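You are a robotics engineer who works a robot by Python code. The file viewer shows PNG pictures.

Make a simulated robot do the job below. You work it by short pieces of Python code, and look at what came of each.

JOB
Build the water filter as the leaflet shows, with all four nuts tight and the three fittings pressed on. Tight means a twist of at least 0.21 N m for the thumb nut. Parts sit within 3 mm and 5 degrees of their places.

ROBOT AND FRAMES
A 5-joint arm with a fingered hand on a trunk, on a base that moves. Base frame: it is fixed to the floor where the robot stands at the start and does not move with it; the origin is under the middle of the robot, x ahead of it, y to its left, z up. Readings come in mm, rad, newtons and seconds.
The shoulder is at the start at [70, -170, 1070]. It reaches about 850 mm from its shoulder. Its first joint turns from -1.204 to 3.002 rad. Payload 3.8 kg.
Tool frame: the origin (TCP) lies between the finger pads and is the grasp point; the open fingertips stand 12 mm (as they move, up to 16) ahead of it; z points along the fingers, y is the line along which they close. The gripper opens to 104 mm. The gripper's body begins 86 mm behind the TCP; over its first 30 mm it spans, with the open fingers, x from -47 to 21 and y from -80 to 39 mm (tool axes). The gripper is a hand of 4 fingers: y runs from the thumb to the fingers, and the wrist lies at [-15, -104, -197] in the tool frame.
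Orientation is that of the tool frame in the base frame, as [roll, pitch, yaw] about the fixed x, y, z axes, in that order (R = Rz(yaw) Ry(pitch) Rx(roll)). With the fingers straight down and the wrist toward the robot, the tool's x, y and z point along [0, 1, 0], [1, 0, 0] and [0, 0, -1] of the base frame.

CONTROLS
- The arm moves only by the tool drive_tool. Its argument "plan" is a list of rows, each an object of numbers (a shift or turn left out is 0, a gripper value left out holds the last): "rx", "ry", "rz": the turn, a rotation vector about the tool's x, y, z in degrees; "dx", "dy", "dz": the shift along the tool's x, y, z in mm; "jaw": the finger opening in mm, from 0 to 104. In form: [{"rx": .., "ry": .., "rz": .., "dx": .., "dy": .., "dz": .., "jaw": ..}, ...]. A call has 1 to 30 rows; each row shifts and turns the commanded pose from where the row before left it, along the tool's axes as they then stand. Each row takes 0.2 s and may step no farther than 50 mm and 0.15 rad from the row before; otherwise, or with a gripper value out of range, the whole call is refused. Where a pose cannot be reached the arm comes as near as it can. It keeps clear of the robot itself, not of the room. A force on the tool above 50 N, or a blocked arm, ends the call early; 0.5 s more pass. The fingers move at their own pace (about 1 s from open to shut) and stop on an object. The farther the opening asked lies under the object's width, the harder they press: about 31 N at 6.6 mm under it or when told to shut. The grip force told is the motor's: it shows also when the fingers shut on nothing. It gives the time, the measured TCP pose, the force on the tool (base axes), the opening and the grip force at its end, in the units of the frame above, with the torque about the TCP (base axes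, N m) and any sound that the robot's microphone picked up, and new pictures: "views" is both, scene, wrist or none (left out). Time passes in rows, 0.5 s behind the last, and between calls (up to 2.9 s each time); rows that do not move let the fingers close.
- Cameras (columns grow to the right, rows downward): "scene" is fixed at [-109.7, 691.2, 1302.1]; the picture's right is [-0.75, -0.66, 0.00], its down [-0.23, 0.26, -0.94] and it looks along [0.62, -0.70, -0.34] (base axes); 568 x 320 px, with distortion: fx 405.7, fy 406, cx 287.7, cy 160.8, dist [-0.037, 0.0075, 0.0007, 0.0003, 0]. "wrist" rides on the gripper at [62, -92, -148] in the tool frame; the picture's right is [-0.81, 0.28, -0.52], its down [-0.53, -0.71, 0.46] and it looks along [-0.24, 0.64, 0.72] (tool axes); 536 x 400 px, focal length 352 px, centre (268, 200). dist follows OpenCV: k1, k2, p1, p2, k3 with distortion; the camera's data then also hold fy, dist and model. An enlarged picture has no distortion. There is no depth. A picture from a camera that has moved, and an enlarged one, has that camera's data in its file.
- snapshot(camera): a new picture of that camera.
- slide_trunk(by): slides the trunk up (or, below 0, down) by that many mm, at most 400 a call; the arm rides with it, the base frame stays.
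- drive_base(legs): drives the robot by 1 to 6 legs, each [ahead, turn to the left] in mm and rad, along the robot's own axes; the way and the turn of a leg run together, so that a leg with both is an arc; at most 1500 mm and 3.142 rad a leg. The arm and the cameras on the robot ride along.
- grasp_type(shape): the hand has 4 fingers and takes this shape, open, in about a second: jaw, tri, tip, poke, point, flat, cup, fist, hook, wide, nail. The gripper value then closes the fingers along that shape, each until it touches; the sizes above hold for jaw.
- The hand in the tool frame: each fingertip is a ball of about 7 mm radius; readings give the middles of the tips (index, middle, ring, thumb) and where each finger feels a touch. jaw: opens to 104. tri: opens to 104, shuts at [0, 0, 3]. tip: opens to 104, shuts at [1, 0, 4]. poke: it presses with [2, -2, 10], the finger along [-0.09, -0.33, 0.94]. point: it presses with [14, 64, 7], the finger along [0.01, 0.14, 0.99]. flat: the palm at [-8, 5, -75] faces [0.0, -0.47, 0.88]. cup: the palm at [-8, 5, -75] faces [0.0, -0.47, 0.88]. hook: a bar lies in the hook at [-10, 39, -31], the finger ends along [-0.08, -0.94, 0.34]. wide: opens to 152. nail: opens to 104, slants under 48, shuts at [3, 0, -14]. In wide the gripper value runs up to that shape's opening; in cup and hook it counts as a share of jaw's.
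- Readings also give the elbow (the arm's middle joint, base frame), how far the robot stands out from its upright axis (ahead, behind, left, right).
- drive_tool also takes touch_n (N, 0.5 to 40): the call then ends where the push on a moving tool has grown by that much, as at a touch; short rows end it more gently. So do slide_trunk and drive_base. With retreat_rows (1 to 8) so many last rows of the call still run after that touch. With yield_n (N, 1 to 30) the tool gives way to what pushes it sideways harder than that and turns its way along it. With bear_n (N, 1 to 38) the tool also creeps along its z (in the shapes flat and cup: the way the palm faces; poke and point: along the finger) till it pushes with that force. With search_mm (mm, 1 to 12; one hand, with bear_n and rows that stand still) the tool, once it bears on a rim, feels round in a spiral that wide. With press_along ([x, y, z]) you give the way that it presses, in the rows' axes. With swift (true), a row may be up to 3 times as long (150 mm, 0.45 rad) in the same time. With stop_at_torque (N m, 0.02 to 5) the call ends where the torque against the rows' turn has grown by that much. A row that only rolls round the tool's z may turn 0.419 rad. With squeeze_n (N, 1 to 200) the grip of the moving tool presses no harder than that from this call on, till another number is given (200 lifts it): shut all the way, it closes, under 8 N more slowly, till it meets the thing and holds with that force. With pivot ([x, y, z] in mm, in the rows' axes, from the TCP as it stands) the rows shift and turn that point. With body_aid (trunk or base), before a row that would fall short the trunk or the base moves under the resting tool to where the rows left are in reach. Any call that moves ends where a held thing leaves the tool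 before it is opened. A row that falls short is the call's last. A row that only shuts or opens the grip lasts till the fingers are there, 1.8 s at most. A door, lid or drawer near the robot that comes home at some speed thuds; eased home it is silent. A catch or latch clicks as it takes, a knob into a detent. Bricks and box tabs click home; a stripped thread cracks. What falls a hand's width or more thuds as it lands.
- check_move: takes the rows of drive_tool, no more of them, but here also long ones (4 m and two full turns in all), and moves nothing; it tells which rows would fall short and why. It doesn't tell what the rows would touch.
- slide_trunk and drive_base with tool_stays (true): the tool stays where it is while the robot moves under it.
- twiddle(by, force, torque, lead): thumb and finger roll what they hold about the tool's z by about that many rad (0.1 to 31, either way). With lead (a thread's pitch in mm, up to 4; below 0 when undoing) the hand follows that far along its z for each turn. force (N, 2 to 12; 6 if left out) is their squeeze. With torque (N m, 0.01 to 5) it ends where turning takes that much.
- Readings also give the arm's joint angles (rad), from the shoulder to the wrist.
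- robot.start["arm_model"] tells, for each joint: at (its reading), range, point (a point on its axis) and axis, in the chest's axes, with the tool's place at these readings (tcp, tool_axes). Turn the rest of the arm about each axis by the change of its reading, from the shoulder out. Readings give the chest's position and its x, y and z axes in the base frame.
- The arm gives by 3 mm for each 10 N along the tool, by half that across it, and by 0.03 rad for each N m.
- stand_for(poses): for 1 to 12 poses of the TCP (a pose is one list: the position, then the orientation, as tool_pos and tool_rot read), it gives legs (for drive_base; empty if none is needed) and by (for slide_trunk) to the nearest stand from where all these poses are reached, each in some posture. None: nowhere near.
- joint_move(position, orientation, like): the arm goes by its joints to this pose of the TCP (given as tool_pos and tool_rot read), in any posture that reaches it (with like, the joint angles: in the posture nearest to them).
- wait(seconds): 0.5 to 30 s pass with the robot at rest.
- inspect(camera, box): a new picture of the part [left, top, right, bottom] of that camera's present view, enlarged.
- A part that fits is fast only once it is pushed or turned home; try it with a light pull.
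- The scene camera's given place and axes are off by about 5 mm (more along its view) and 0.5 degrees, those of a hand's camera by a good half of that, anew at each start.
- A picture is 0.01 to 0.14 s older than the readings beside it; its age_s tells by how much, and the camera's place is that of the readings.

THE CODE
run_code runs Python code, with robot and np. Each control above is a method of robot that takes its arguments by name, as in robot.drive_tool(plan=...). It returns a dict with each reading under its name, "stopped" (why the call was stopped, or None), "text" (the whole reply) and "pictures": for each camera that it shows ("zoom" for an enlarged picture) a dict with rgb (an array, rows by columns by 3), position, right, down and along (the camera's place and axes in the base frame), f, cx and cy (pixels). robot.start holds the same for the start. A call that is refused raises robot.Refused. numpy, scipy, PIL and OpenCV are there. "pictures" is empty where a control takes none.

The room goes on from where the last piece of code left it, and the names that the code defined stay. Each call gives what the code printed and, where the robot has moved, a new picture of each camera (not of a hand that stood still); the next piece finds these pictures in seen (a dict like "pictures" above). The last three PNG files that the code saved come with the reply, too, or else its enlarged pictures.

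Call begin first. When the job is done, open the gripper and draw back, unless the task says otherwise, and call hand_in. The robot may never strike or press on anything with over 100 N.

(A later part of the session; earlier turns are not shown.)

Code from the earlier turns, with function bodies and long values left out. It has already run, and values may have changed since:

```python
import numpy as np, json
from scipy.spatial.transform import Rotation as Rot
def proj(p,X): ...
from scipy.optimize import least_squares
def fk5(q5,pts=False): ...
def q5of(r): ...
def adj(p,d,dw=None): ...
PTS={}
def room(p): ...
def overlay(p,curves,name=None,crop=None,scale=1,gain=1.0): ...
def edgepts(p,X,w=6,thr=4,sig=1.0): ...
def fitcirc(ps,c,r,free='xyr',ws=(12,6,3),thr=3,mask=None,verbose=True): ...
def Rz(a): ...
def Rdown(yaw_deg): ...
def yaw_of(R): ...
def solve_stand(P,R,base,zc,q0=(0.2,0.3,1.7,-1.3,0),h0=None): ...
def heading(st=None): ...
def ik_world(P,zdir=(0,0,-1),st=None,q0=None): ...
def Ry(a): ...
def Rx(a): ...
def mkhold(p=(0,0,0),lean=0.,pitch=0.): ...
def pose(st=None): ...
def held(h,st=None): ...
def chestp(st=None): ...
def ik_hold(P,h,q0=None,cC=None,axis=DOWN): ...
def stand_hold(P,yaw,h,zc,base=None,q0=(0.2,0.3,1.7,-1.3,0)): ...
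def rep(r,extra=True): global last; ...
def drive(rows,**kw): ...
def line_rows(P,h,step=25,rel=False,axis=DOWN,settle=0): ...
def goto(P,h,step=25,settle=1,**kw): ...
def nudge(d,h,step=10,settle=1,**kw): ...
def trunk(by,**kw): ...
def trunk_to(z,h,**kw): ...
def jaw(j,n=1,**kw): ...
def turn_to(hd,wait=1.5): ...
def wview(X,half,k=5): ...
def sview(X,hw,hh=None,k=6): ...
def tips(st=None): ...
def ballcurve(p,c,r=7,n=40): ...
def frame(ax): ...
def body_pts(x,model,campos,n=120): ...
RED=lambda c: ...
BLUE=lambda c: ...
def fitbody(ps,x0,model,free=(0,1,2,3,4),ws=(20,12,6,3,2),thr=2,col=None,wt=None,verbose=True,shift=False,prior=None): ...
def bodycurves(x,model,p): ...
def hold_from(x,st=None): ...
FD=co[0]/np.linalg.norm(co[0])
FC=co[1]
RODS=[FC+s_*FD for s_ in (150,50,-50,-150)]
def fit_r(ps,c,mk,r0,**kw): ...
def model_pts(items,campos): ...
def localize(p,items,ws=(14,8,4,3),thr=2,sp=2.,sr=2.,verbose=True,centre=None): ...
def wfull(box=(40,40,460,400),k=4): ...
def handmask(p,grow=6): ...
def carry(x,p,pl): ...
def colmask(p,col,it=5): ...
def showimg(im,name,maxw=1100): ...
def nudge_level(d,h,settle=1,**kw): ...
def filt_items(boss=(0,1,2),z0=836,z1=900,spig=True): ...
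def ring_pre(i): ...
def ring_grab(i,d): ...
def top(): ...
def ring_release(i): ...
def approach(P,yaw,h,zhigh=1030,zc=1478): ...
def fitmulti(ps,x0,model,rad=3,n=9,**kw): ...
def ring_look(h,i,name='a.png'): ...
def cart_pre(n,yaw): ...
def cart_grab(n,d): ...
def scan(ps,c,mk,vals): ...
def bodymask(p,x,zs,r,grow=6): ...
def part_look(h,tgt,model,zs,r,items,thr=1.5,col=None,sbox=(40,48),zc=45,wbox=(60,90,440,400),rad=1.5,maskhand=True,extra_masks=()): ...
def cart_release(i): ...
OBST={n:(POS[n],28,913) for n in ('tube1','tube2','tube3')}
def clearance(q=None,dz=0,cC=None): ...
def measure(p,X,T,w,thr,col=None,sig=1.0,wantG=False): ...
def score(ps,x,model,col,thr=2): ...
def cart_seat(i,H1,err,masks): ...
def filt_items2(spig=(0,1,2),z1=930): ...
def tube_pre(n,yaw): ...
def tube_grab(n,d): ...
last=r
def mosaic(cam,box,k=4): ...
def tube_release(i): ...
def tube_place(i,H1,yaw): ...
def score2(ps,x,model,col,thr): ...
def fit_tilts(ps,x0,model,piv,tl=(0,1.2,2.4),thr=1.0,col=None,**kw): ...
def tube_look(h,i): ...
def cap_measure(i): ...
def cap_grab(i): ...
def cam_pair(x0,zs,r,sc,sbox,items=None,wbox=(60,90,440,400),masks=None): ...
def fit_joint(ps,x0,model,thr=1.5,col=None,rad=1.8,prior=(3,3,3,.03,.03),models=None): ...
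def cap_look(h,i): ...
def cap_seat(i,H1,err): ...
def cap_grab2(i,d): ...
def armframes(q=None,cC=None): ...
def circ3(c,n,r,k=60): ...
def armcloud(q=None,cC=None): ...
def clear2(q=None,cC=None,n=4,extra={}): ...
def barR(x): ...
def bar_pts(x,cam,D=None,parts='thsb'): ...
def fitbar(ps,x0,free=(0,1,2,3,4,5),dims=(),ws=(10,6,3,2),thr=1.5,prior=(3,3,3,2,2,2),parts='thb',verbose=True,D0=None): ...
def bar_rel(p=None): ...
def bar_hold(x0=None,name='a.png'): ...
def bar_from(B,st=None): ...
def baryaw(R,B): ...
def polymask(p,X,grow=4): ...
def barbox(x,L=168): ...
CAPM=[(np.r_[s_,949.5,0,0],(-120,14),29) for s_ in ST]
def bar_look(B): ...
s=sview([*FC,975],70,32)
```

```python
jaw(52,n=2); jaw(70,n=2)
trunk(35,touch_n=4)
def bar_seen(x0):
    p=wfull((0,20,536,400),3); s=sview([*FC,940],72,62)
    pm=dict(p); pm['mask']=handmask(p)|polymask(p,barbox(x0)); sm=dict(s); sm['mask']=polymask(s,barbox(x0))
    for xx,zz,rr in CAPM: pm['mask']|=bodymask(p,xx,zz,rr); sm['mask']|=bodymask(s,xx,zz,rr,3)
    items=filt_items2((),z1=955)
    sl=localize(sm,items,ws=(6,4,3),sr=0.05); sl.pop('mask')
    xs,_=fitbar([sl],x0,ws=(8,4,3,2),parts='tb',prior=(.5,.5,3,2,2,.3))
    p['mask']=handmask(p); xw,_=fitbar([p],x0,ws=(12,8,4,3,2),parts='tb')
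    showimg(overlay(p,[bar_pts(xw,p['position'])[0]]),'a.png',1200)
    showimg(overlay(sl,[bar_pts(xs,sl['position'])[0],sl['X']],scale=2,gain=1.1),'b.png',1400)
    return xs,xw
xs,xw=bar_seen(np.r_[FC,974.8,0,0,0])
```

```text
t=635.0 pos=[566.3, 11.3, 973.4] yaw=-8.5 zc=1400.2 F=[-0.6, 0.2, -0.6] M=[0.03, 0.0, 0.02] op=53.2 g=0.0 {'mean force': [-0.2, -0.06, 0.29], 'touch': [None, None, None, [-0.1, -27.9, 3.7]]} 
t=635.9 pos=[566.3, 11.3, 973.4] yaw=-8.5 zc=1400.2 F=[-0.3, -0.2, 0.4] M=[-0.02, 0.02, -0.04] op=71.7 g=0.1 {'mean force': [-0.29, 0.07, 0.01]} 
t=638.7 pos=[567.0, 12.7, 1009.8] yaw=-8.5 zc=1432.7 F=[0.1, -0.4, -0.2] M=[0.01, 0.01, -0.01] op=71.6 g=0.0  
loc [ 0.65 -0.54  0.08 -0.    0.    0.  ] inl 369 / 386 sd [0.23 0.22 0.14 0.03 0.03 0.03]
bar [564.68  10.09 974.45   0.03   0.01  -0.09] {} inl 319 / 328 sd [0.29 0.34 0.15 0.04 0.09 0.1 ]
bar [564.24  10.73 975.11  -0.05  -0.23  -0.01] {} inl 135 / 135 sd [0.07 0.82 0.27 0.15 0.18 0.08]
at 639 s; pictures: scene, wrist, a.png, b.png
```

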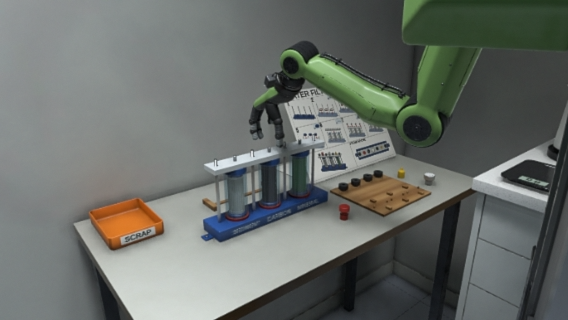

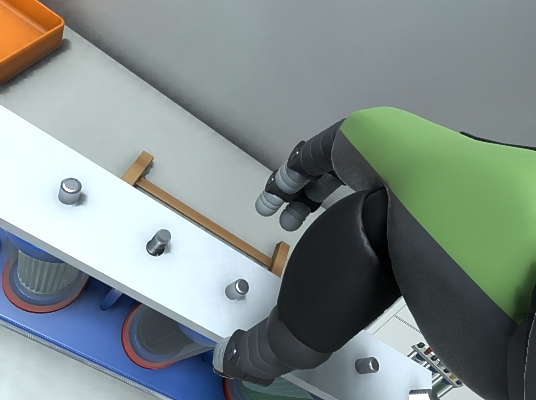

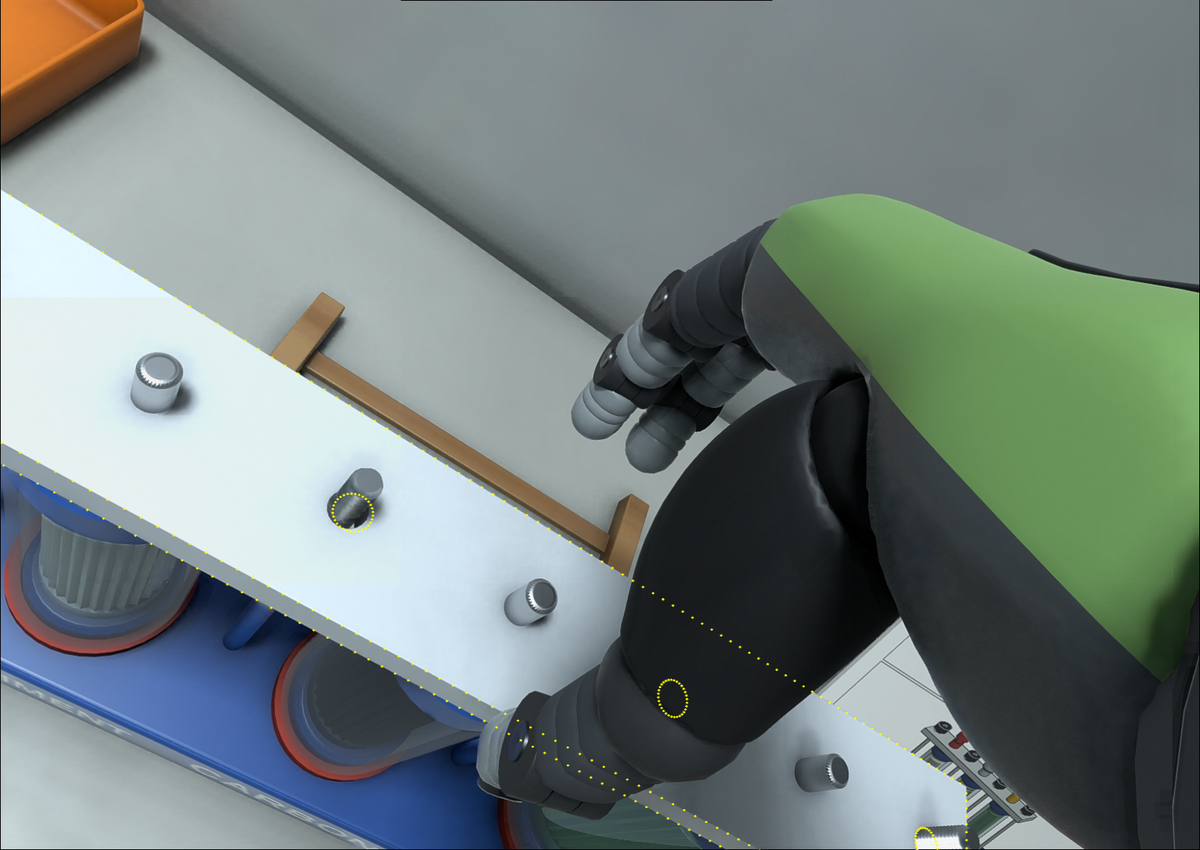

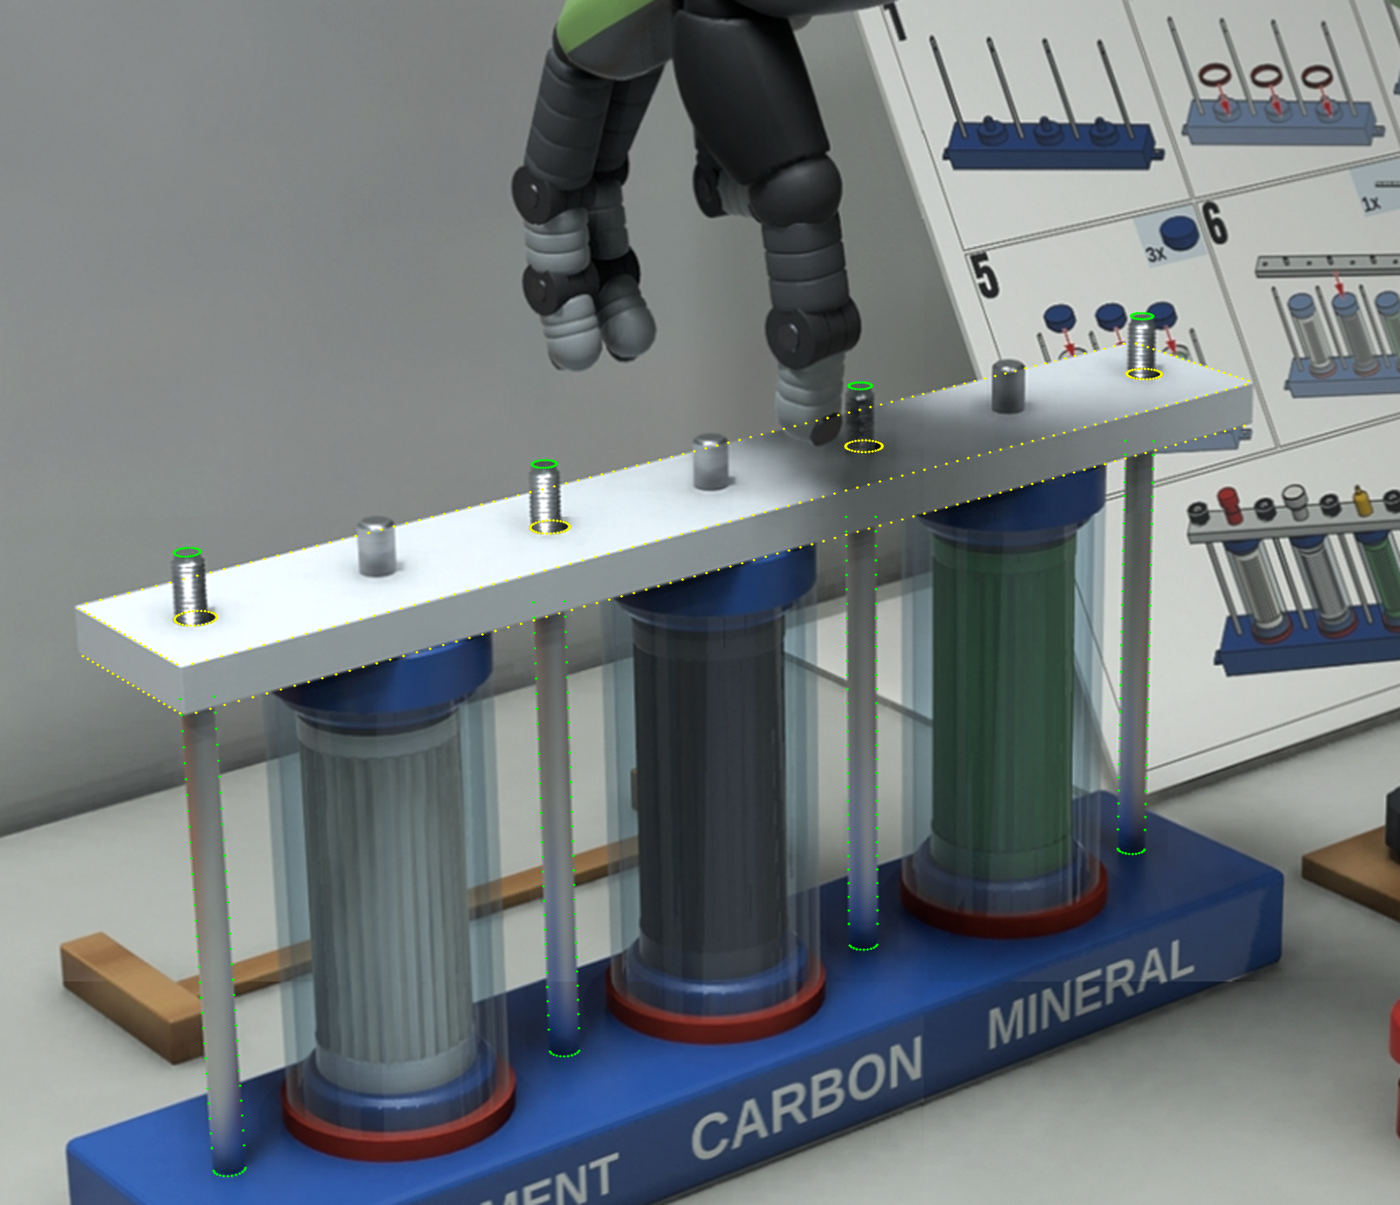

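```python
for k,v in enumerate(np.linspace(-160,160,17)): OBST[f'bar{k}']=(FC+FD*v,27,975)
print({k:np.round(v,0).tolist() for k,v in PTS.items()})
NUTS=[np.array(PTS[f'n{i}'][:2]) for i in (1,2,3,4)]
HN=mkhold((0,-1,-3.5),pitch=-1)
for i in range(4):
    for yaw in (-9,-25,-40,-54):
        hd,q,e=stand_hold([*NUTS[i],1025],yaw,HN,1478); zc=1478-(1025-825.5)
        cC=(np.array([*chestp()[0][:2],zc]),Rz(np.radians(hd))); t,R,P=fk5(q,True)
        print(i,yaw,round(hd,1),q,round(e,1),'elbow',(cC[0]+cC[1]@P[2]).round(),clear2(q,cC,2))
for i in range(4):
    for yaw in (-9,-25,-40):
        hd,q,e=stand_hold([*RODS[i],1045],yaw,HN,1478); print('rod',i,yaw,round(hd,1),q,round(e,1))
```

```text
{'bcLB': [754.0, 151.0, 825.0], 'bcLF': [705.0, 159.0, 825.0], 'bcRF': [652.0, -172.0, 825.0], 'bdLB': [530.0, -207.0, 806.0], 'bdLF': [333.0, -175.0, 806.0], 'bdRF': [298.0, -392.0, 806.0], 'h1': [726.0, 138.0, 826.0], 'h2': [710.0, 39.0, 826.0], 'h3': [695.0, -60.0, 826.0], 'h4': [680.0, -159.0, 826.0], 'n1': [500.0, -232.0, 825.0], 'n2': [492.0, -284.0, 826.0], 'n3': [483.0, -340.0, 825.0], 'n4': [475.0, -389.0, 826.0], 'red': [407.0, -100.0, 836.0], 'rod1': [588.0, 159.0, 991.0], 'rod2': [573.0, 61.0, 991.0], 'rod3': [557.0, -38.0, 990.0], 'rod4': [541.0, -137.0, 990.0], 'scrR': [536.0, -173.0, 806.0], 'sp1': [580.0, 110.0, 859.0], 'sp2': [564.0, 11.0, 859.0], 'sp3': [549.0, -87.0, 859.0], 'st1': [718.0, 88.0, 838.0], 'st2': [702.0, -10.0, 838.0], 'st3': [687.0, -109.0, 838.0], 'yel': [427.0, -453.0, 833.0], 'bcRB': [701.0, -180.0, 826.0], 'black': [595.0, 324.0, 896.0], 'green': [407.0, 267.0, 895.0], 'scrL': [594.0, 196.0, 806.0], 'white': [492.0, 222.0, 896.0]}
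0 -9 -47.3 [ 0.624 -0.371  0.943 -1.009 -0.53 ] 6.6 elbow [ 157.  -68. 1039.] [(40.4, 'bar0', 'body'), (65.1, 'bar0', 'flange')]
0 -25 -24.4 [ 0.401  0.006  1.413 -1.151  0.01 ] 0.0 elbow [140. -83. 978.] [(55.1, 'bar0', 'body'), (55.4, 'bar0', 'cam')]
0 -40 -5.9 [ 0.19   0.377  1.634 -1.274  0.628] 0.0 elbow [ 129. -141.  974.] [(29.6, 'bar1', 'cam'), (45.6, 'bar0', 'flange')]
0 -54 4.0 [ 0.058  0.575  1.696 -1.412  1.079] 0.0 elbow [ 142. -177.  996.] [(2.8, 'bar1', 'cam'), (33.2, 'bar0', 'flange')]
1 -9 -51.8 [ 0.763 -0.371  0.703 -0.911 -0.541] 22.2 elbow [ 157. -104. 1070.] [(84.5, 'bar0', 'body'), (85.9, 'bar0', 'cam')]
1 -25 -36.2 [ 0.568 -0.12   1.128 -1.043 -0.165] 0.0 elbow [ 149.  -99. 1010.] [(68.2, 'bar0', 'cam'), (100.1, 'bar0', 'flange')]
1 -40 -15.2 [ 0.338  0.271  1.462 -1.193  0.423] 0.0 elbow [ 132. -137.  980.] [(37.4, 'bar0', 'cam'), (82.4, 'bar0', 'wrist')]
1 -54 -3.1 [ 0.178  0.515  1.569 -1.324  0.907] 0.0 elbow [ 135. -176.  993.] [(8.6, 'bar0', 'cam'), (62.1, 'bar0', 'wrist')]
2 -9 -55.0 [ 0.899 -0.363  0.467 -0.791 -0.543] 43.3 elbow [ 155. -136. 1104.] [(107.6, 'bar0', 'cam'), (126.1, 'bar0', 'body')]
2 -25 -51.9 [ 0.927 -0.29   0.404 -0.708 -0.291] 2.1 elbow [ 159. -150. 1107.] [(100.8, 'bar0', 'cam'), (147.6, 'bar0', 'wrist')]
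2 -40 -24.9 [ 0.512  0.162  1.214 -1.082  0.231] 0.0 elbow [ 143. -145. 1001.] [(72.4, 'bar0', 'cam'), (125.4, 'bar0', 'wrist')]
2 -54 -10.4 [ 0.325  0.445  1.393 -1.221  0.725] 0.0 elbow [ 137. -178.  998.] [(48.8, 'bar0', 'cam'), (97.0, 'bar0', 'wrist')]
3 -9 -52.7 [ 0.952 -0.282  0.407 -0.754 -0.519] 64.0 elbow [ 156. -158. 1114.] [(126.5, 'bar0', 'cam'), (163.1, 'bar0', 'body')]
3 -25 -49.1 [ 0.981 -0.201  0.337 -0.672 -0.266] 22.2 elbow [ 163. -172. 1118.] [(124.0, 'bar0', 'cam'), (173.1, 'bar0', 'wrist')]
3 -40 -33.3 [ 0.696  0.072  0.907 -0.942  0.09 ] 0.0 elbow [ 154. -164. 1038.] [(113.8, 'bar0', 'cam'), (170.2, 'bar0', 'wrist')]
3 -54 -16.6 [ 0.467  0.385  1.201 -1.119  0.576] 0.0 elbow [ 145. -184. 1011.] [(93.3, 'bar0', 'cam'), (141.5, 'bar0', 'wrist')]
rod 0 -9 38.9 [-0.033  0.533  1.926 -1.473  0.971] 0.0
rod 0 -25 45.9 [-0.098  0.65   1.933 -1.651  1.365] 0.0
rod 0 -40 49.0 [-0.072  0.665  1.889 -1.821  1.601] 0.0
rod 1 -9 21.6 [ 0.055  0.367  1.896 -1.389  0.621] 0.0
rod 1 -25 32.8 [-0.094  0.604  1.958 -1.546  1.167] 0.0
rod 1 -40 37.6 [-0.113  0.664  1.942 -1.72   1.47 ] 0.0
rod 2 -9 -0.2 [ 0.227  0.103  1.737 -1.308  0.164] 0.0
rod 2 -25 16.6 [ 0.022  0.473  1.89  -1.431  0.833] 0.0
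rod 2 -40 24.6 [-0.073  0.627  1.917 -1.591  1.257] 0.0
rod 3 -9 -23.8 [ 0.432 -0.162  1.419 -1.206 -0.239] 0.0
rod 3 -25 -2.6 [ 0.227  0.256  1.704 -1.318  0.412] 0.0
rod 3 -40 9.9 [ 0.065  0.526  1.803 -1.452  0.95 ] 0.0
at 639 s; pictures: none, as the robot has not moved
```

```python
top()
rep(robot.grasp_type(shape='tip'))
jaw(46,n=2); print(last['fingertips'])
approach(NUTS[0],-36,HN,zhigh=1045)
q=q5of(last); print(clear2(q,(chestp()[0]+[0,0,825.5-held(HN)[2]],chestp()[1])))
trunk_to(860,HN)
p=wview([*NUTS[0],820],60,6)
showimg(overlay(p,[circ3(np.r_[NUTS[0],825.5],np.array([0,0,1.]),r_) for r_ in (4,15)],gain=2.2),'a.png',1000)
s=sview([*NUTS[0],816],22,14); showimg(overlay(s,[circ3(np.r_[NUTS[0],z_],np.array([0,0,1.]),r_) for r_,z_ in ((15,825.5),(15,811.5),(9,806.5))],scale=4,gain=2.2),'b.png',1000)
```

```text
t=639.9 pos=[566.7, 11.2, 1053.6] yaw=-8.5 zc=1479.2 F=[-0.9, -0.3, -0.1] M=[-0.02, -0.01, 0.0] op=71.6 g=0.1  
t=640.8 pos=[567.4, 12.4, 1054.4] yaw=-8.5 zc=1479.3 F=[-0.1, -0.3, -0.5] M=[0.0, -0.01, -0.02] op=90.1 g=0.0  
t=642.6 pos=[567.4, 12.5, 1054.4] yaw=-8.5 zc=1479.3 F=[-0.5, -0.3, -0.2] M=[-0.03, -0.05, 0.03] op=46.3 g=0.1 {'mean force': [-0.27, 0.1, 0.22]} 
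[[0.0, 30.1, 3.9], [-9.1, -4.1, -46.5], [-25.7, -6.7, -54.9], [0.0, -30.7, 2.8]]
heading -11.0 [ 0.264  0.28   1.643 -1.304  0.448] 0.0
t=645.9 pos=[468.9, -185.9, 1054.2] yaw=-30.2 zc=1478.7 F=[0.2, 0.2, 0.0] M=[0.01, 0.02, 0.04] op=46.3 g=0.1 {'mean force': [-0.05, -0.26, 0.18]} 
  base [1.8, 167.2, -0.195] heading -11.0
t=647.0 pos=[498.8, -230.5, 1042.2] yaw=-35.8 zc=1478.6 F=[0.4, -0.2, 0.4] M=[0.02, -0.01, 0.0] op=46.3 g=0.0  
[(38.0, 'bar1', 'cam'), (48.3, 'bar0', 'flange'), (61.4, 'bar0', 'body'), (68.4, 'bar0', 'wrist')]
t=649.9 pos=[501.0, -232.0, 858.2] yaw=-35.8 zc=1292.6 F=[-0.3, -0.2, 0.9] M=[0.0, 0.04, 0.01] op=46.3 g=0.1
at 650 s; pictures: scene, wrist, a.png, b.png
```

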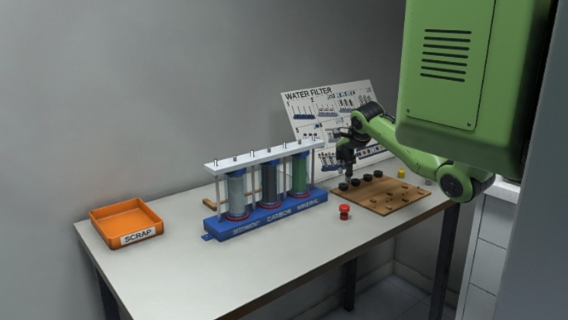

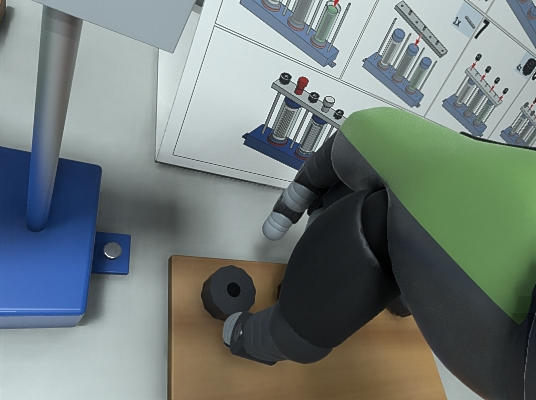

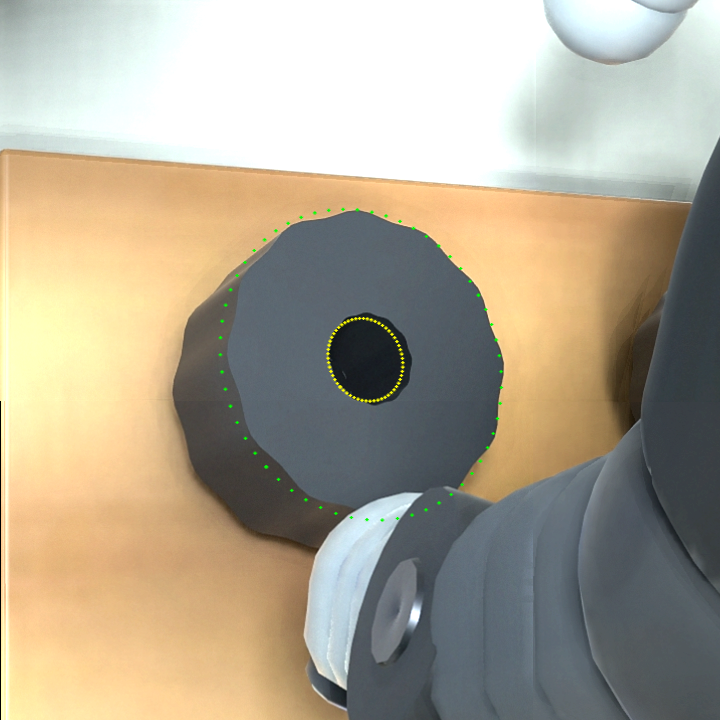

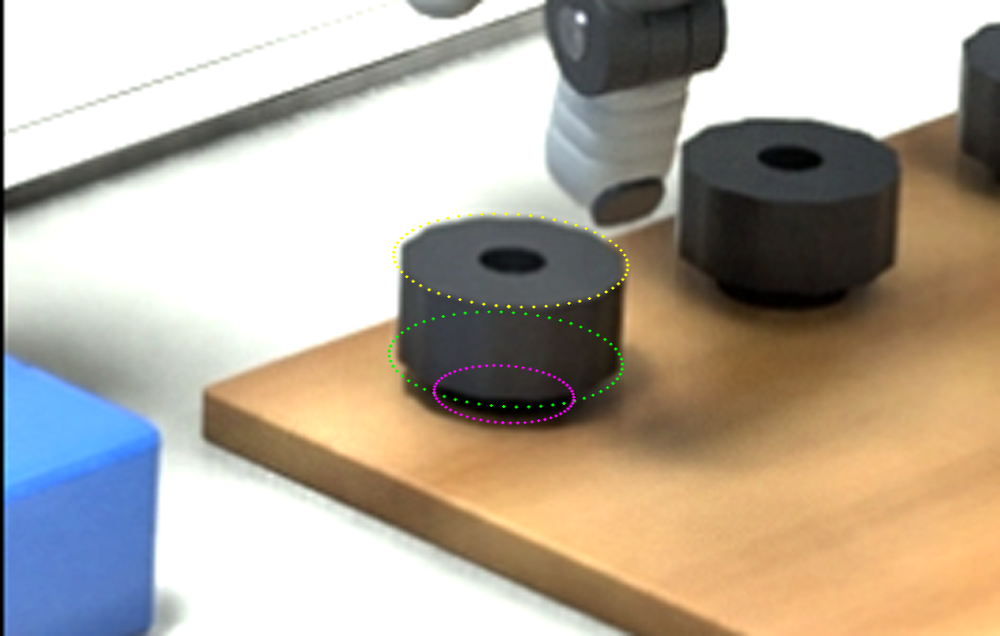

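```python
def fitshape(ps,x0,fn,D0,free=(0,1,2,3,4,5),dims=(),ws=(10,6,3,2),thr=1.0,prior=(3,3,3,2,2,30),verbose=True,wts=None):
    x0=np.array(x0,float); D=dict(D0); free=list(free); wts=wts or [1]*len(ps)
    def un(y):
        xx=x0.copy(); xx[free]=y[:len(free)]; DD=dict(D); DD.update(dict(zip(dims,y[len(free):]))); return xx,DD
    y=np.r_[x0[free],[D[k] for k in dims]]
    for w in ws:
        xx,DD=un(y); M=[]
        for p in ps:
            X,T,vis=fn(xx,p['position'],DD); q,N,ok=measure(p,X,T,w,thr); M.append((q,N,ok&vis))
        def f(y):
            x2,D2=un(y); r=[]
            for p,(q,N,ok),wt in zip(ps,M,wts):
                X=fn(x2,p['position'],D2)[0]; r.append(wt*((proj(p,X[ok])-q[ok])*N[ok]).sum(1))
            return np.r_[np.concatenate(r),((x2-x0)/np.array(prior))[free]*2]
        s=least_squares(f,y,loss='cauchy',f_scale=max(w/4,.8),x_scale='jac'); y=s.x
    xx,DD=un(y); inl=int((abs(s.fun)<1.0).sum())
    if verbose: print('fit',xx.round(2),{k:round(float(DD[k]),2) for k in dims},'inl',inl,'/',len(s.fun),'sd',np.sqrt(np.diag(np.linalg.pinv(s.jac.T@s.jac))).round(2))
    return xx,DD,inl
def shR(x): return Rot.from_rotvec(np.radians([x[3],x[4],0])).as_matrix()@Rz(np.radians(x[5]))
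ND=dict(r0=14.25,a=0.33,rh=4.3,H=13.)
def nut_pts(x,cam,D):
    R=shR(x); cb=R.T@(cam-x[:3]); th=np.linspace(0,2*np.pi,120,endpoint=False)
    r=D['r0']+D['a']*np.cos(12*th); dr=-12*D['a']*np.sin(12*th); e=np.c_[np.cos(th),np.sin(th),0*th]; e2=np.c_[-np.sin(th),np.cos(th),0*th]
    O=r[:,None]*e; T=dr[:,None]*e+r[:,None]*e2; T/=np.linalg.norm(T,axis=1)[:,None]
    facing=(e[:,:2]@cb[:2]-D['r0'])/np.linalg.norm(cb[:2])
    X=np.vstack([O,O+[0,0,-D['H']],D['rh']*e[::3]]); Tn=np.vstack([T,T,e2[::3]])
    vis=np.r_[np.ones(120,bool),facing>0.15,np.ones(40,bool)]
    return x[:3]+X@R.T,Tn@R.T,vis
def shcurve(x,p,fn,D): X,T,v=fn(x,p['position'],D); return X[v]
def nut_fit(ps,x0,free=(0,1,2,5),prior=(3,3,2,2,2,30),phis=(0,7.5,15,22.5),starts=((0,0,0),),**kw):
    res=[fitshape(ps,np.r_[np.array(x0[:3])+d,x0[3:5],x0[5]+ph],nut_pts,ND,free=free,prior=prior,verbose=False,**kw) for ph in phis for d in starts]
    res.sort(key=lambda a:-a[2]); x=res[0][0]; print('nut',x.round(2),'inliers',[a[2] for a in res][:6]); return x
p['mask']=handmask(p)
x=nut_fit([p],np.r_[NUTS[0],825.3,0,0,0],free=(0,1,5))
x,D,_=fitshape([p],x,nut_pts,ND,free=(0,1,5),dims=('r0','a','rh','H'),ws=(4,3,2))
showimg(overlay(p,[shcurve(x,p,nut_pts,D)],gain=2.2),'a.png',1000)
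xs,Ds,_=fitshape([s],x,nut_pts,D,free=(0,1,2),dims=('H',),ws=(4,3,2),prior=(1,1,1,1,1,1))
showimg(overlay(s,[shcurve(xs,s,nut_pts,Ds)],scale=4,gain=2.2),'b.png',1000)
print(x[:3]-held(HN))
```

```text
nut [ 500.32 -231.98  825.3     0.      0.     21.18] inliers [65, 65, 56, 43]
fit [ 500.11 -232.3   825.3     0.      0.     21.13] {'r0': 14.59, 'a': 0.26, 'rh': 4.41, 'H': 13.08} inl 147 / 147 sd [0.02 0.02 0.29 0.02 0.02 0.02 0.07]
fit [ 500.15 -232.29  825.04    0.      0.     21.13] {'H': 12.86} inl 205 / 212 sd [0.28 0.41 0.22 0.11]
[ -0.039  -0.928 -36.383]
at 650 s; pictures: a.png, b.png
```

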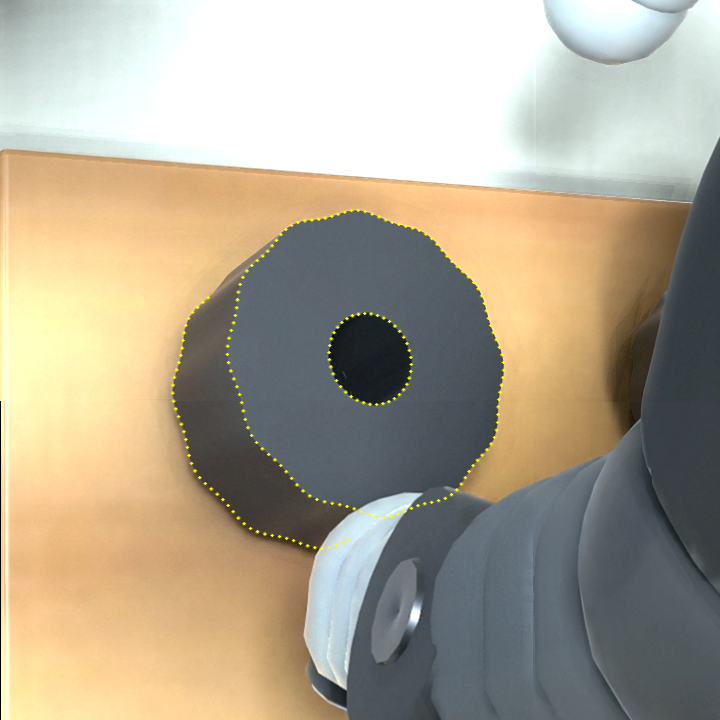

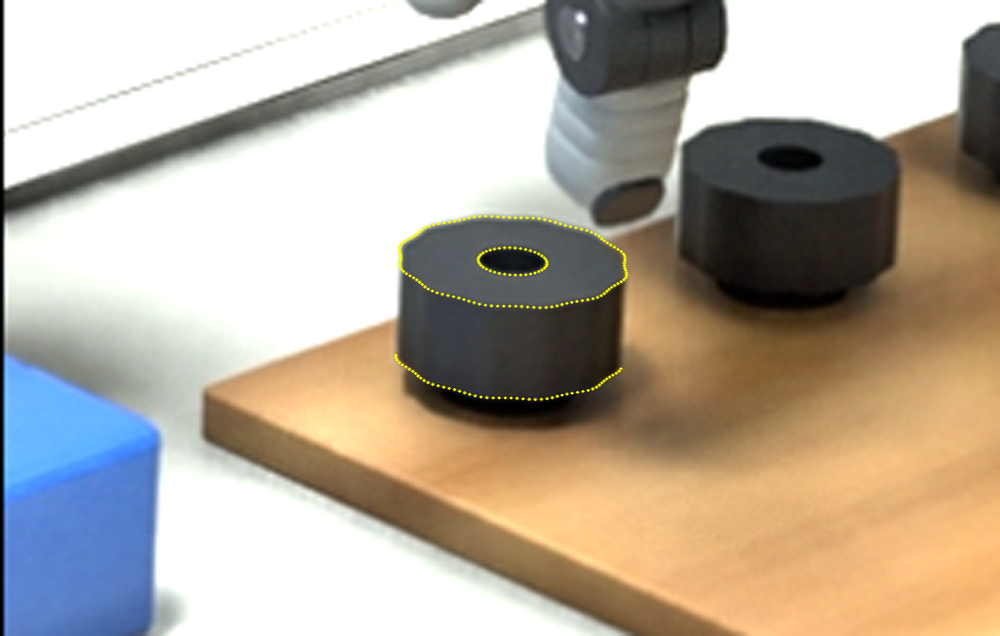

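```python
ND=dict(r0=14.6,a=0.26,rh=4.4,H=13.)
HN=mkhold((0,-0.4,-2.8),pitch=-0.7)
def nut_rel(i,phi=None,name='a.png'):
    p=wview([*NUTS[i],820],60,6); p['mask']=handmask(p)
    x=nut_fit([p],np.r_[NUTS[i],825.3,0,0,0],free=(0,1,2,5),prior=(3,3,.3,2,2,30),ws=(14,8,4,2))
    d=x[:3]-held(HN); print('to nut',d.round(2)); showimg(overlay(p,[shcurve(x,p,nut_pts,ND)],gain=2.0),name,700); return x,d
def sh_hold(x):
    t,R=pose(); B=dict(p=R.T@(x[:3]-t),R=R.T@shR(x)); B['v']=-B['R'][:,2]
    print('hold p',B['p'].round(2),'lean, pitch',np.degrees(B['v'][:2]).round(2)); return B
def sh_from(B):
    t,R=pose(); M=R@B['R']; a=M[:,2]; ax=np.cross([0,0,1],a); rv=ax/max(np.linalg.norm(ax),1e-9)*np.arccos(np.clip(a[2],-1,1))
    M2=Rot.from_rotvec(rv).as_matrix().T@M
    return np.r_[t+R@B['p'],np.degrees(rv[:2]),np.degrees(np.arctan2(M2[1,0],M2[0,0]))]
def nut_grab(i,x,d):
    assert np.hypot(*d[:2])<5 and abs(d[2]+35)<8
    if np.hypot(*d[:2])>0.8: nudge([d[0],d[1],0],HN)
    r=trunk(d[2]+0.5,touch_n=3); assert not r['stopped']
    x,d=nut_rel(i)
    if abs(d[2])>1.2: trunk(d[2],touch_n=3); x,d=nut_rel(i)
    if np.hypot(*d[:2])>1.0: nudge([d[0]*.8,d[1]*.8,0],HN); x,d=nut_rel(i)
    B=sh_hold(x)
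    jaw(15,n=2,squeeze_n=4); jaw(15,n=2,squeeze_n=7)
    trunk(30)
    x0=sh_from(B); p=wview(x0[:3]-[0,0,5],60,6); p['mask']=handmask(p); s=sview(x0[:3]-[0,0,8],20,14)
    x=nut_fit([p],x0,free=(0,1,2,3,4,5),prior=(2,2,.5,2,2,30),phis=(0,10,-10),ws=(14,8,4,2))
    showimg(overlay(p,[shcurve(x,p,nut_pts,ND)],gain=2.0),'a.png',800); showimg(overlay(s,[shcurve(x,s,nut_pts,ND)],scale=4,gain=2.0),'b.png',900)
    return sh_hold(x)
x,d=nut_rel(0)
H1=nut_grab(0,x,d)
```

```text
nut [ 500.1  -232.28  825.32    0.      0.     21.2 ] inliers [148, 148, 146, 81]
to nut [ -0.54  -0.55 -35.67]
t=652.8 pos=[500.9, -230.3, 822.6] yaw=-35.8 zc=1260.4 F=[1.5, -0.6, -0.6] M=[-0.03, 0.0, 0.02] op=46.3 g=0.1  
nut [ 500.1  -231.36  826.3     0.      0.     -8.94] inliers [96, 96, 96, 44]
to nut [-0.44 -1.31  0.9 ]
t=653.5 pos=[499.9, -231.1, 821.5] yaw=-35.8 zc=1260.4 F=[0.8, 0.3, 0.2] M=[-0.02, 0.01, 0.02] op=46.3 g=0.1  
nut [ 499.62 -231.11  825.35    0.      0.     -8.85] inliers [102, 102, 102, 47]
to nut [ 0.08 -0.27  1.05]
hold p [-0.17 -0.16 -3.85] lean, pitch [ 0.   -0.95]
t=654.8 pos=[499.9, -231.4, 821.3] yaw=-35.8 zc=1260.4 F=[0.1, 0.2, -1.3] M=[0.0, 0.0, 0.0] op=25.6 g=4.1 {'mean force': [-0.08, 0.28, -0.19], 'touch': [[0.2, 14.0, 3.5], None, None, [0.7, -14.4, 3.5]]} 
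t=655.6 pos=[499.9, -231.3, 821.5] yaw=-35.8 zc=1260.4 F=[-0.2, 0.8, 0.4] M=[-0.04, 0.0, -0.02] op=22.8 g=7.0 {'mean force': [0.2, -0.02, 0.07], 'touch': [[-1.1, 14.0, 4.7], None, None, [0.6, -13.7, 3.0]]} 
t=656.7 pos=[501.1, -231.6, 850.6] yaw=-35.9 zc=1287.8 F=[0.1, 1.1, 0.0] M=[0.01, 0.01, 0.04] op=22.8 g=7.3 {'touch': [[-1.2, 13.6, 4.0], None, None, [0.8, -14.2, 3.2]]} 
nut [ 501.34 -231.59  854.43   -0.04    0.92  -12.01] inliers [100, 100, 45]
hold p [ 0.14  0.24 -3.83] lean, pitch [-0.46 -1.56]
at 657 s; pictures: scene, wrist, a.png, b.png
```

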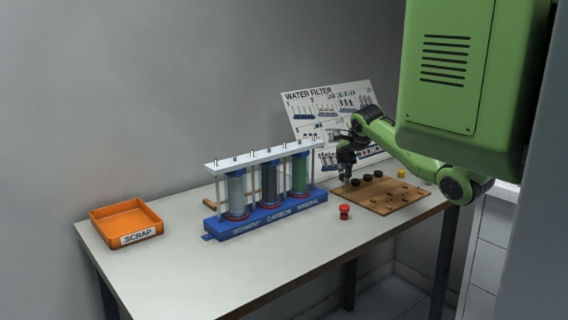

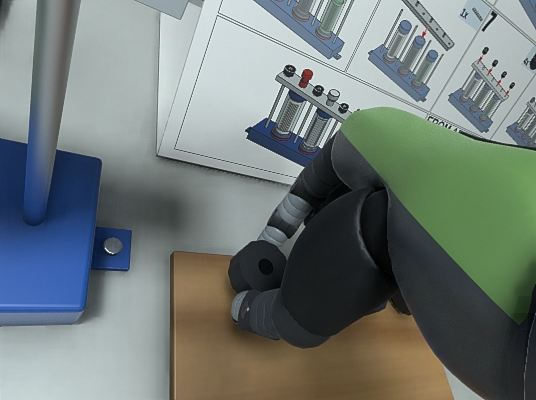

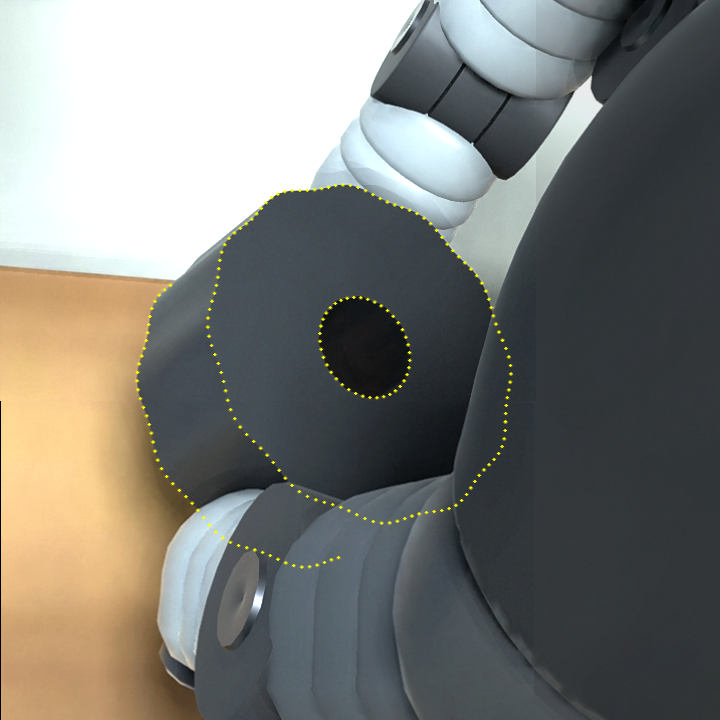

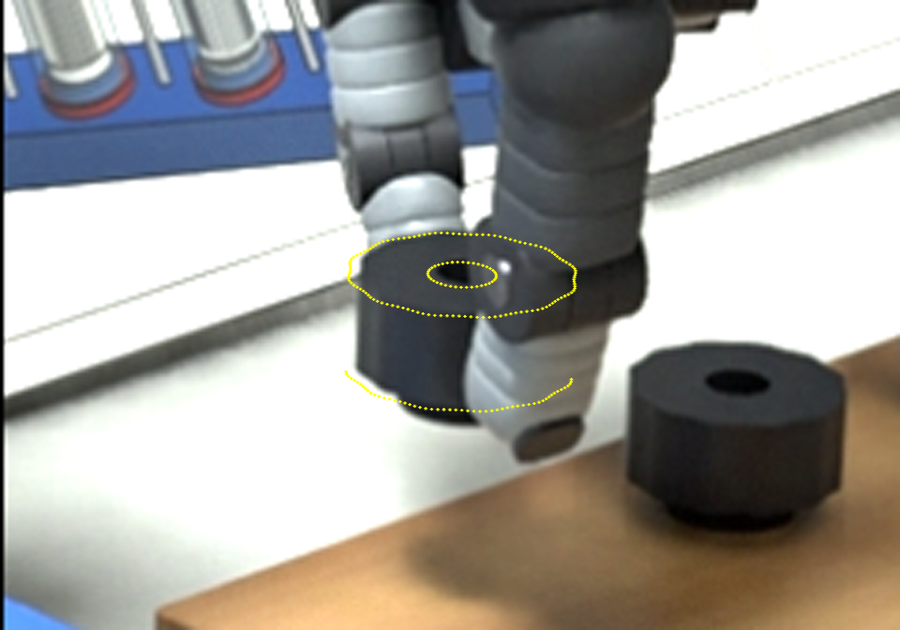

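```python
approach(RODS[2],-12,H1,zhigh=1055)
trunk_to(1037,H1,touch_n=3)
p=wfull((20,100,440,400),4); s=sview([*RODS[2],995],45,28)
x0=sh_from(H1)
XBF=np.r_[564.4,10.7,974.7,0,0,0]
UP=np.array([0,0,1.])
cur=[bar_pts(XBF,p['position'],parts='tb')[0],np.vstack([circ3(np.r_[r_,991.4],UP,3,24) for r_ in RODS]),np.vstack([circ3(np.r_[XBF[:2]+FD*v,987.2],UP,3.3,24) for v in (-100,0,100)]),shcurve(x0,p,nut_pts,ND)]
showimg(overlay(p,cur,gain=1.0),'a.png',1400); showimg(overlay(s,cur,scale=2.5,gain=1.2),'b.png',1300)
```

```text
t=659.5 pos=[500.8, -232.5, 1042.1] yaw=-35.9 zc=1476.0 F=[-0.3, 1.1, 0.3] M=[0.02, -0.04, 0.03] op=22.8 g=7.1 {'touch': [[-1.1, 14.6, 3.0], None, None, [0.9, -13.9, 2.7]]} 
t=660.1 pos=[500.7, -231.5, 1052.0] yaw=-36.3 zc=1476.0 F=[-0.6, 0.0, 0.1] M=[-0.03, 0.02, 0.05] op=22.8 g=6.7 {'touch': [[-1.4, 14.0, 4.0], None, None, [0.4, -13.8, 3.7]]} 
heading 2.8 [ 0.193  0.171  1.805 -1.346  0.285] 0.0
t=663.3 pos=[580.3, -101.9, 1053.1] yaw=-22.6 zc=1477.3 F=[0.3, 0.5, 0.4] M=[0.02, -0.01, 0.0] op=22.8 g=7.1 {'mean force': [-0.02, -0.26, -0.05], 'touch': [[-1.4, 14.0, 4.0], None, None, [1.8, -13.5, 2.8]]} 
  base [3.4, 166.2, 0.05] heading 2.7
t=664.6 pos=[557.3, -40.3, 1048.6] yaw=-12.0 zc=1477.3 F=[0.0, 0.2, -0.4] M=[0.01, 0.01, 0.0] op=22.8 g=6.6 {'touch': [[-1.0, 13.7, 3.6], None, None, [1.8, -13.7, 3.1]]} 
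t=666.3 pos=[556.4, -39.7, 1034.3] yaw=-12.0 zc=1461.3 F=[-0.5, 0.2, -0.3] M=[0.01, 0.01, -0.02] op=22.8 g=7.2 {'touch': [[-1.6, 14.5, 4.3], None, None, [1.1, -13.8, 3.0]]}
at 666 s; pictures: scene, wrist, a.png, b.png
```

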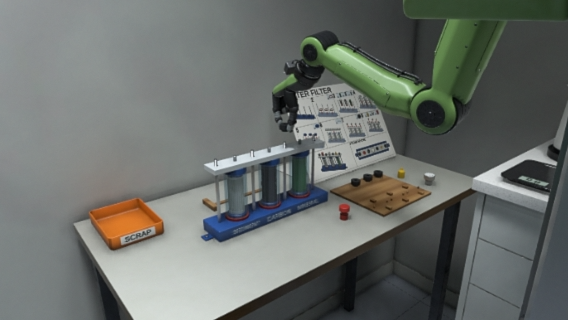

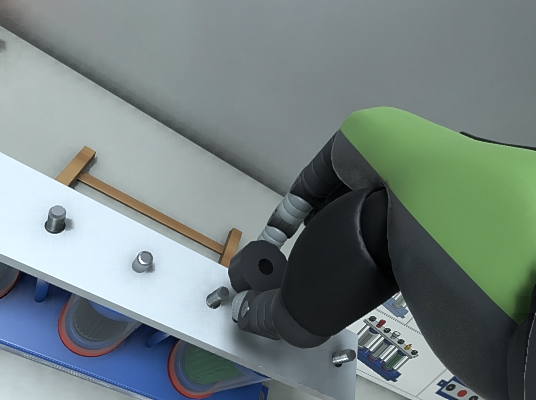

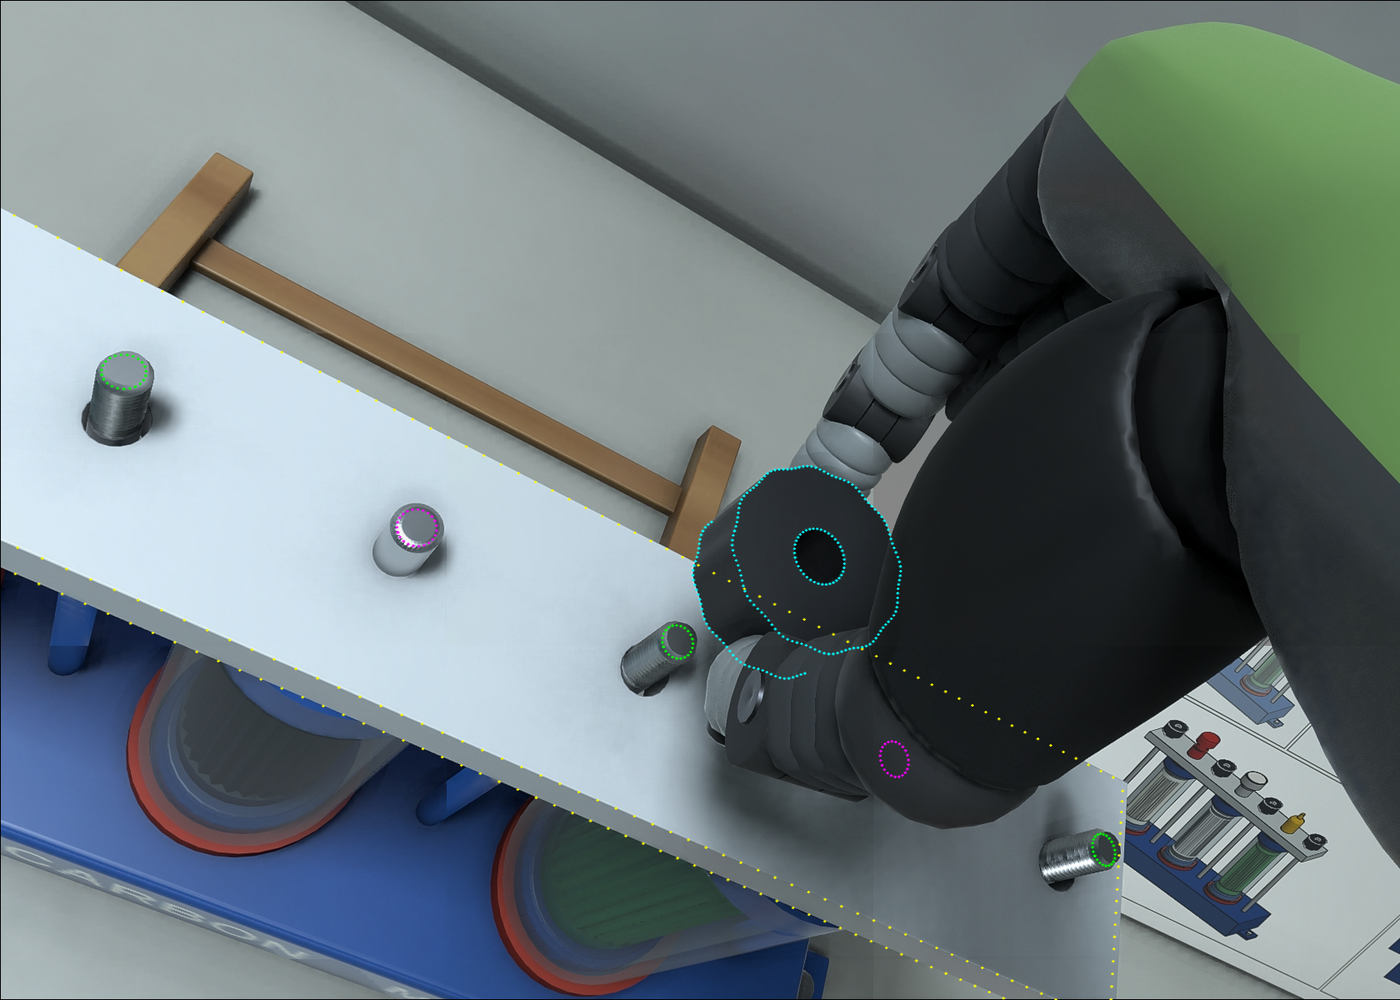

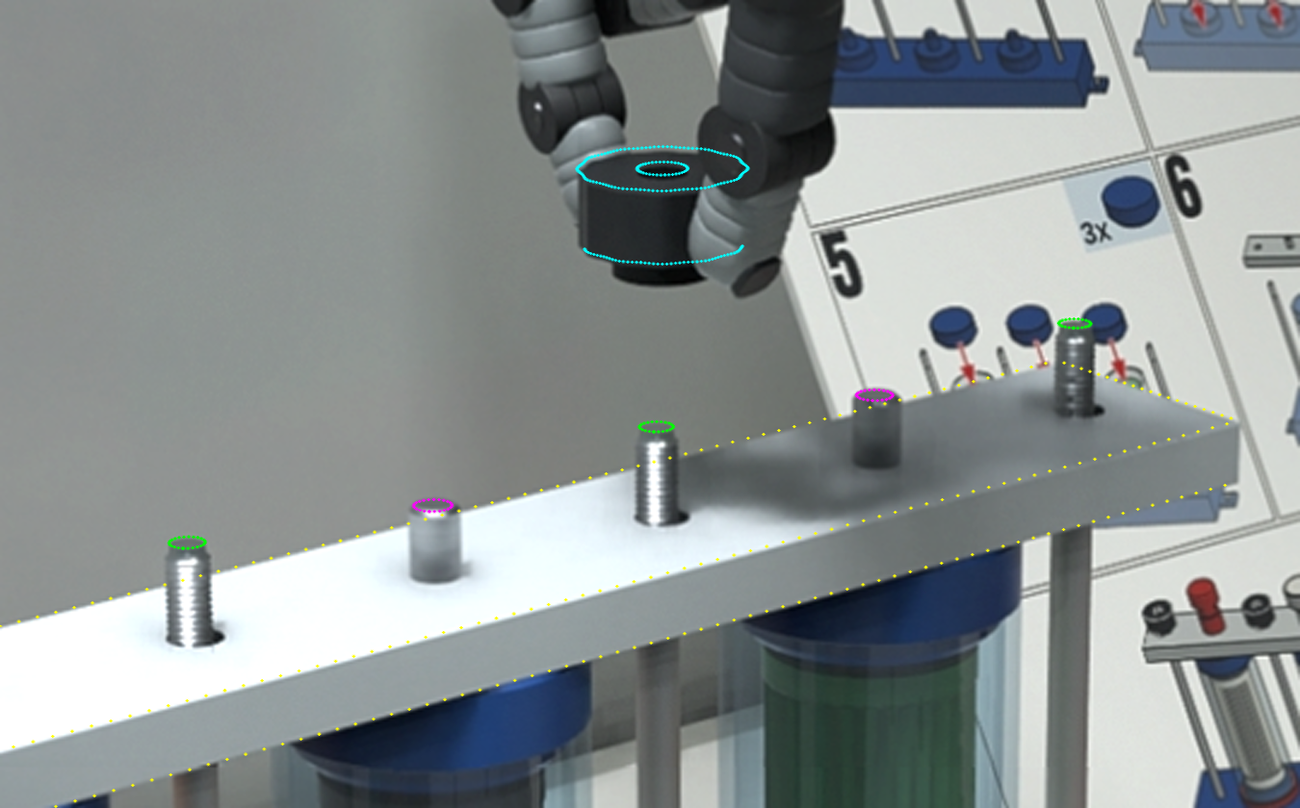

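```python
def loc_pts(p,X,T,ws=(14,8,4,3),thr=1.5,sp=2.,sr=0.3,verbose=True):
    d=np.zeros(6); k=((X-p['position'])@p['along'])>30; X=X[k];T=T[k]
    for w in ws:
        pp=adj(p,np.zeros(6),d); q,N,ok=measure(pp,X,T,w,thr); p['_g']=pp['_g'];p['_sig']=pp['_sig']
        def cam(y):
            pp=adj(p,np.zeros(6),np.r_[y[:3],0,0,0]); M=Rot.from_rotvec(y[3:]/1000).as_matrix(); c=np.r_[FC,980]
            return adj(p,np.zeros(6),y)
        f=lambda y: np.r_[((proj(adj(p,np.zeros(6),y),X)-q)*N).sum(1)[ok],y[:3]/sp*2,y[3:]/sr*2]
        s_=least_squares(f,d,loss='cauchy',f_scale=max(w/4,.8),x_scale='jac'); d=s_.x
    if verbose: print('loc',d.round(2),'inl',(abs(s_.fun)<1.2).sum(),'/',len(s_.fun),'sd',np.sqrt(np.diag(np.linalg.pinv(s_.jac.T@s_.jac))).round(2))
    q=adj(p,np.zeros(6),d); q['loc']=d; q['X']=X; return q
def rod_pts(cam,rods):
    X,T,vis=model_pts([(np.r_[RODS[i],0],[('all',991.4,3.0)],48) for i in rods]+[(np.r_[RODS[i],0],[('side',979,3.9,988)],40) for i in rods],cam)
    return X[vis],T[vis]
SD=dict(rt=3.3,r=4.5,h=12.4)
def stub_pts(x,cam,D,which=(0,1,2)):
    R=barR(x); X,T,vis=model_pts([(x[:3]+R@[0,(100,0,-100)[j],0],[('all',D['h'],D['rt']),('side',1,D['r'],D['h']-2),('near',0,D['r'])],48) for j in which],cam)
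    return X,T,vis
pm=dict(p); pm['mask']=handmask(p)|bodymask(p,np.r_[x0[:3],0,0],(-19,0),16)
pl=loc_pts(pm,*rod_pts(p['position'],range(4)))
xb,_=fitbar([pl],XBF,free=(0,1,2,5),parts='tb',ws=(6,3,2),prior=(1,1,1,1,1,.3))
xb2,SD,_=fitshape([pl],xb,stub_pts,SD,free=(0,1),dims=('rt','r','h'),ws=(8,4,3,2),prior=(.3,1,1,1,1,1))
showimg(overlay(pl,[pl['X'],bar_pts(xb,pl['position'],parts='tb')[0],shcurve(xb2,pl,stub_pts,SD)],crop=(0,300,1000,950)),'a.png',1400)
```

```text
loc [-0.16  0.36 -1.35  0.02 -0.   -1.25] inl 128 / 141 sd [0.05 0.06 0.06 0.16 0.15 0.33]
bar [563.95  10.05 973.84   0.     0.    -0.03] {} inl 109 / 111 sd [0.04 0.16 0.15 0.03]
fit [563.6   10.32 973.84   0.     0.    -0.03] {'rt': 3.5, 'r': 3.79, 'h': 14.28} inl 57 / 79 sd [0.11 0.05 0.04 0.04 0.27]
at 666 s; pictures: a.png
```

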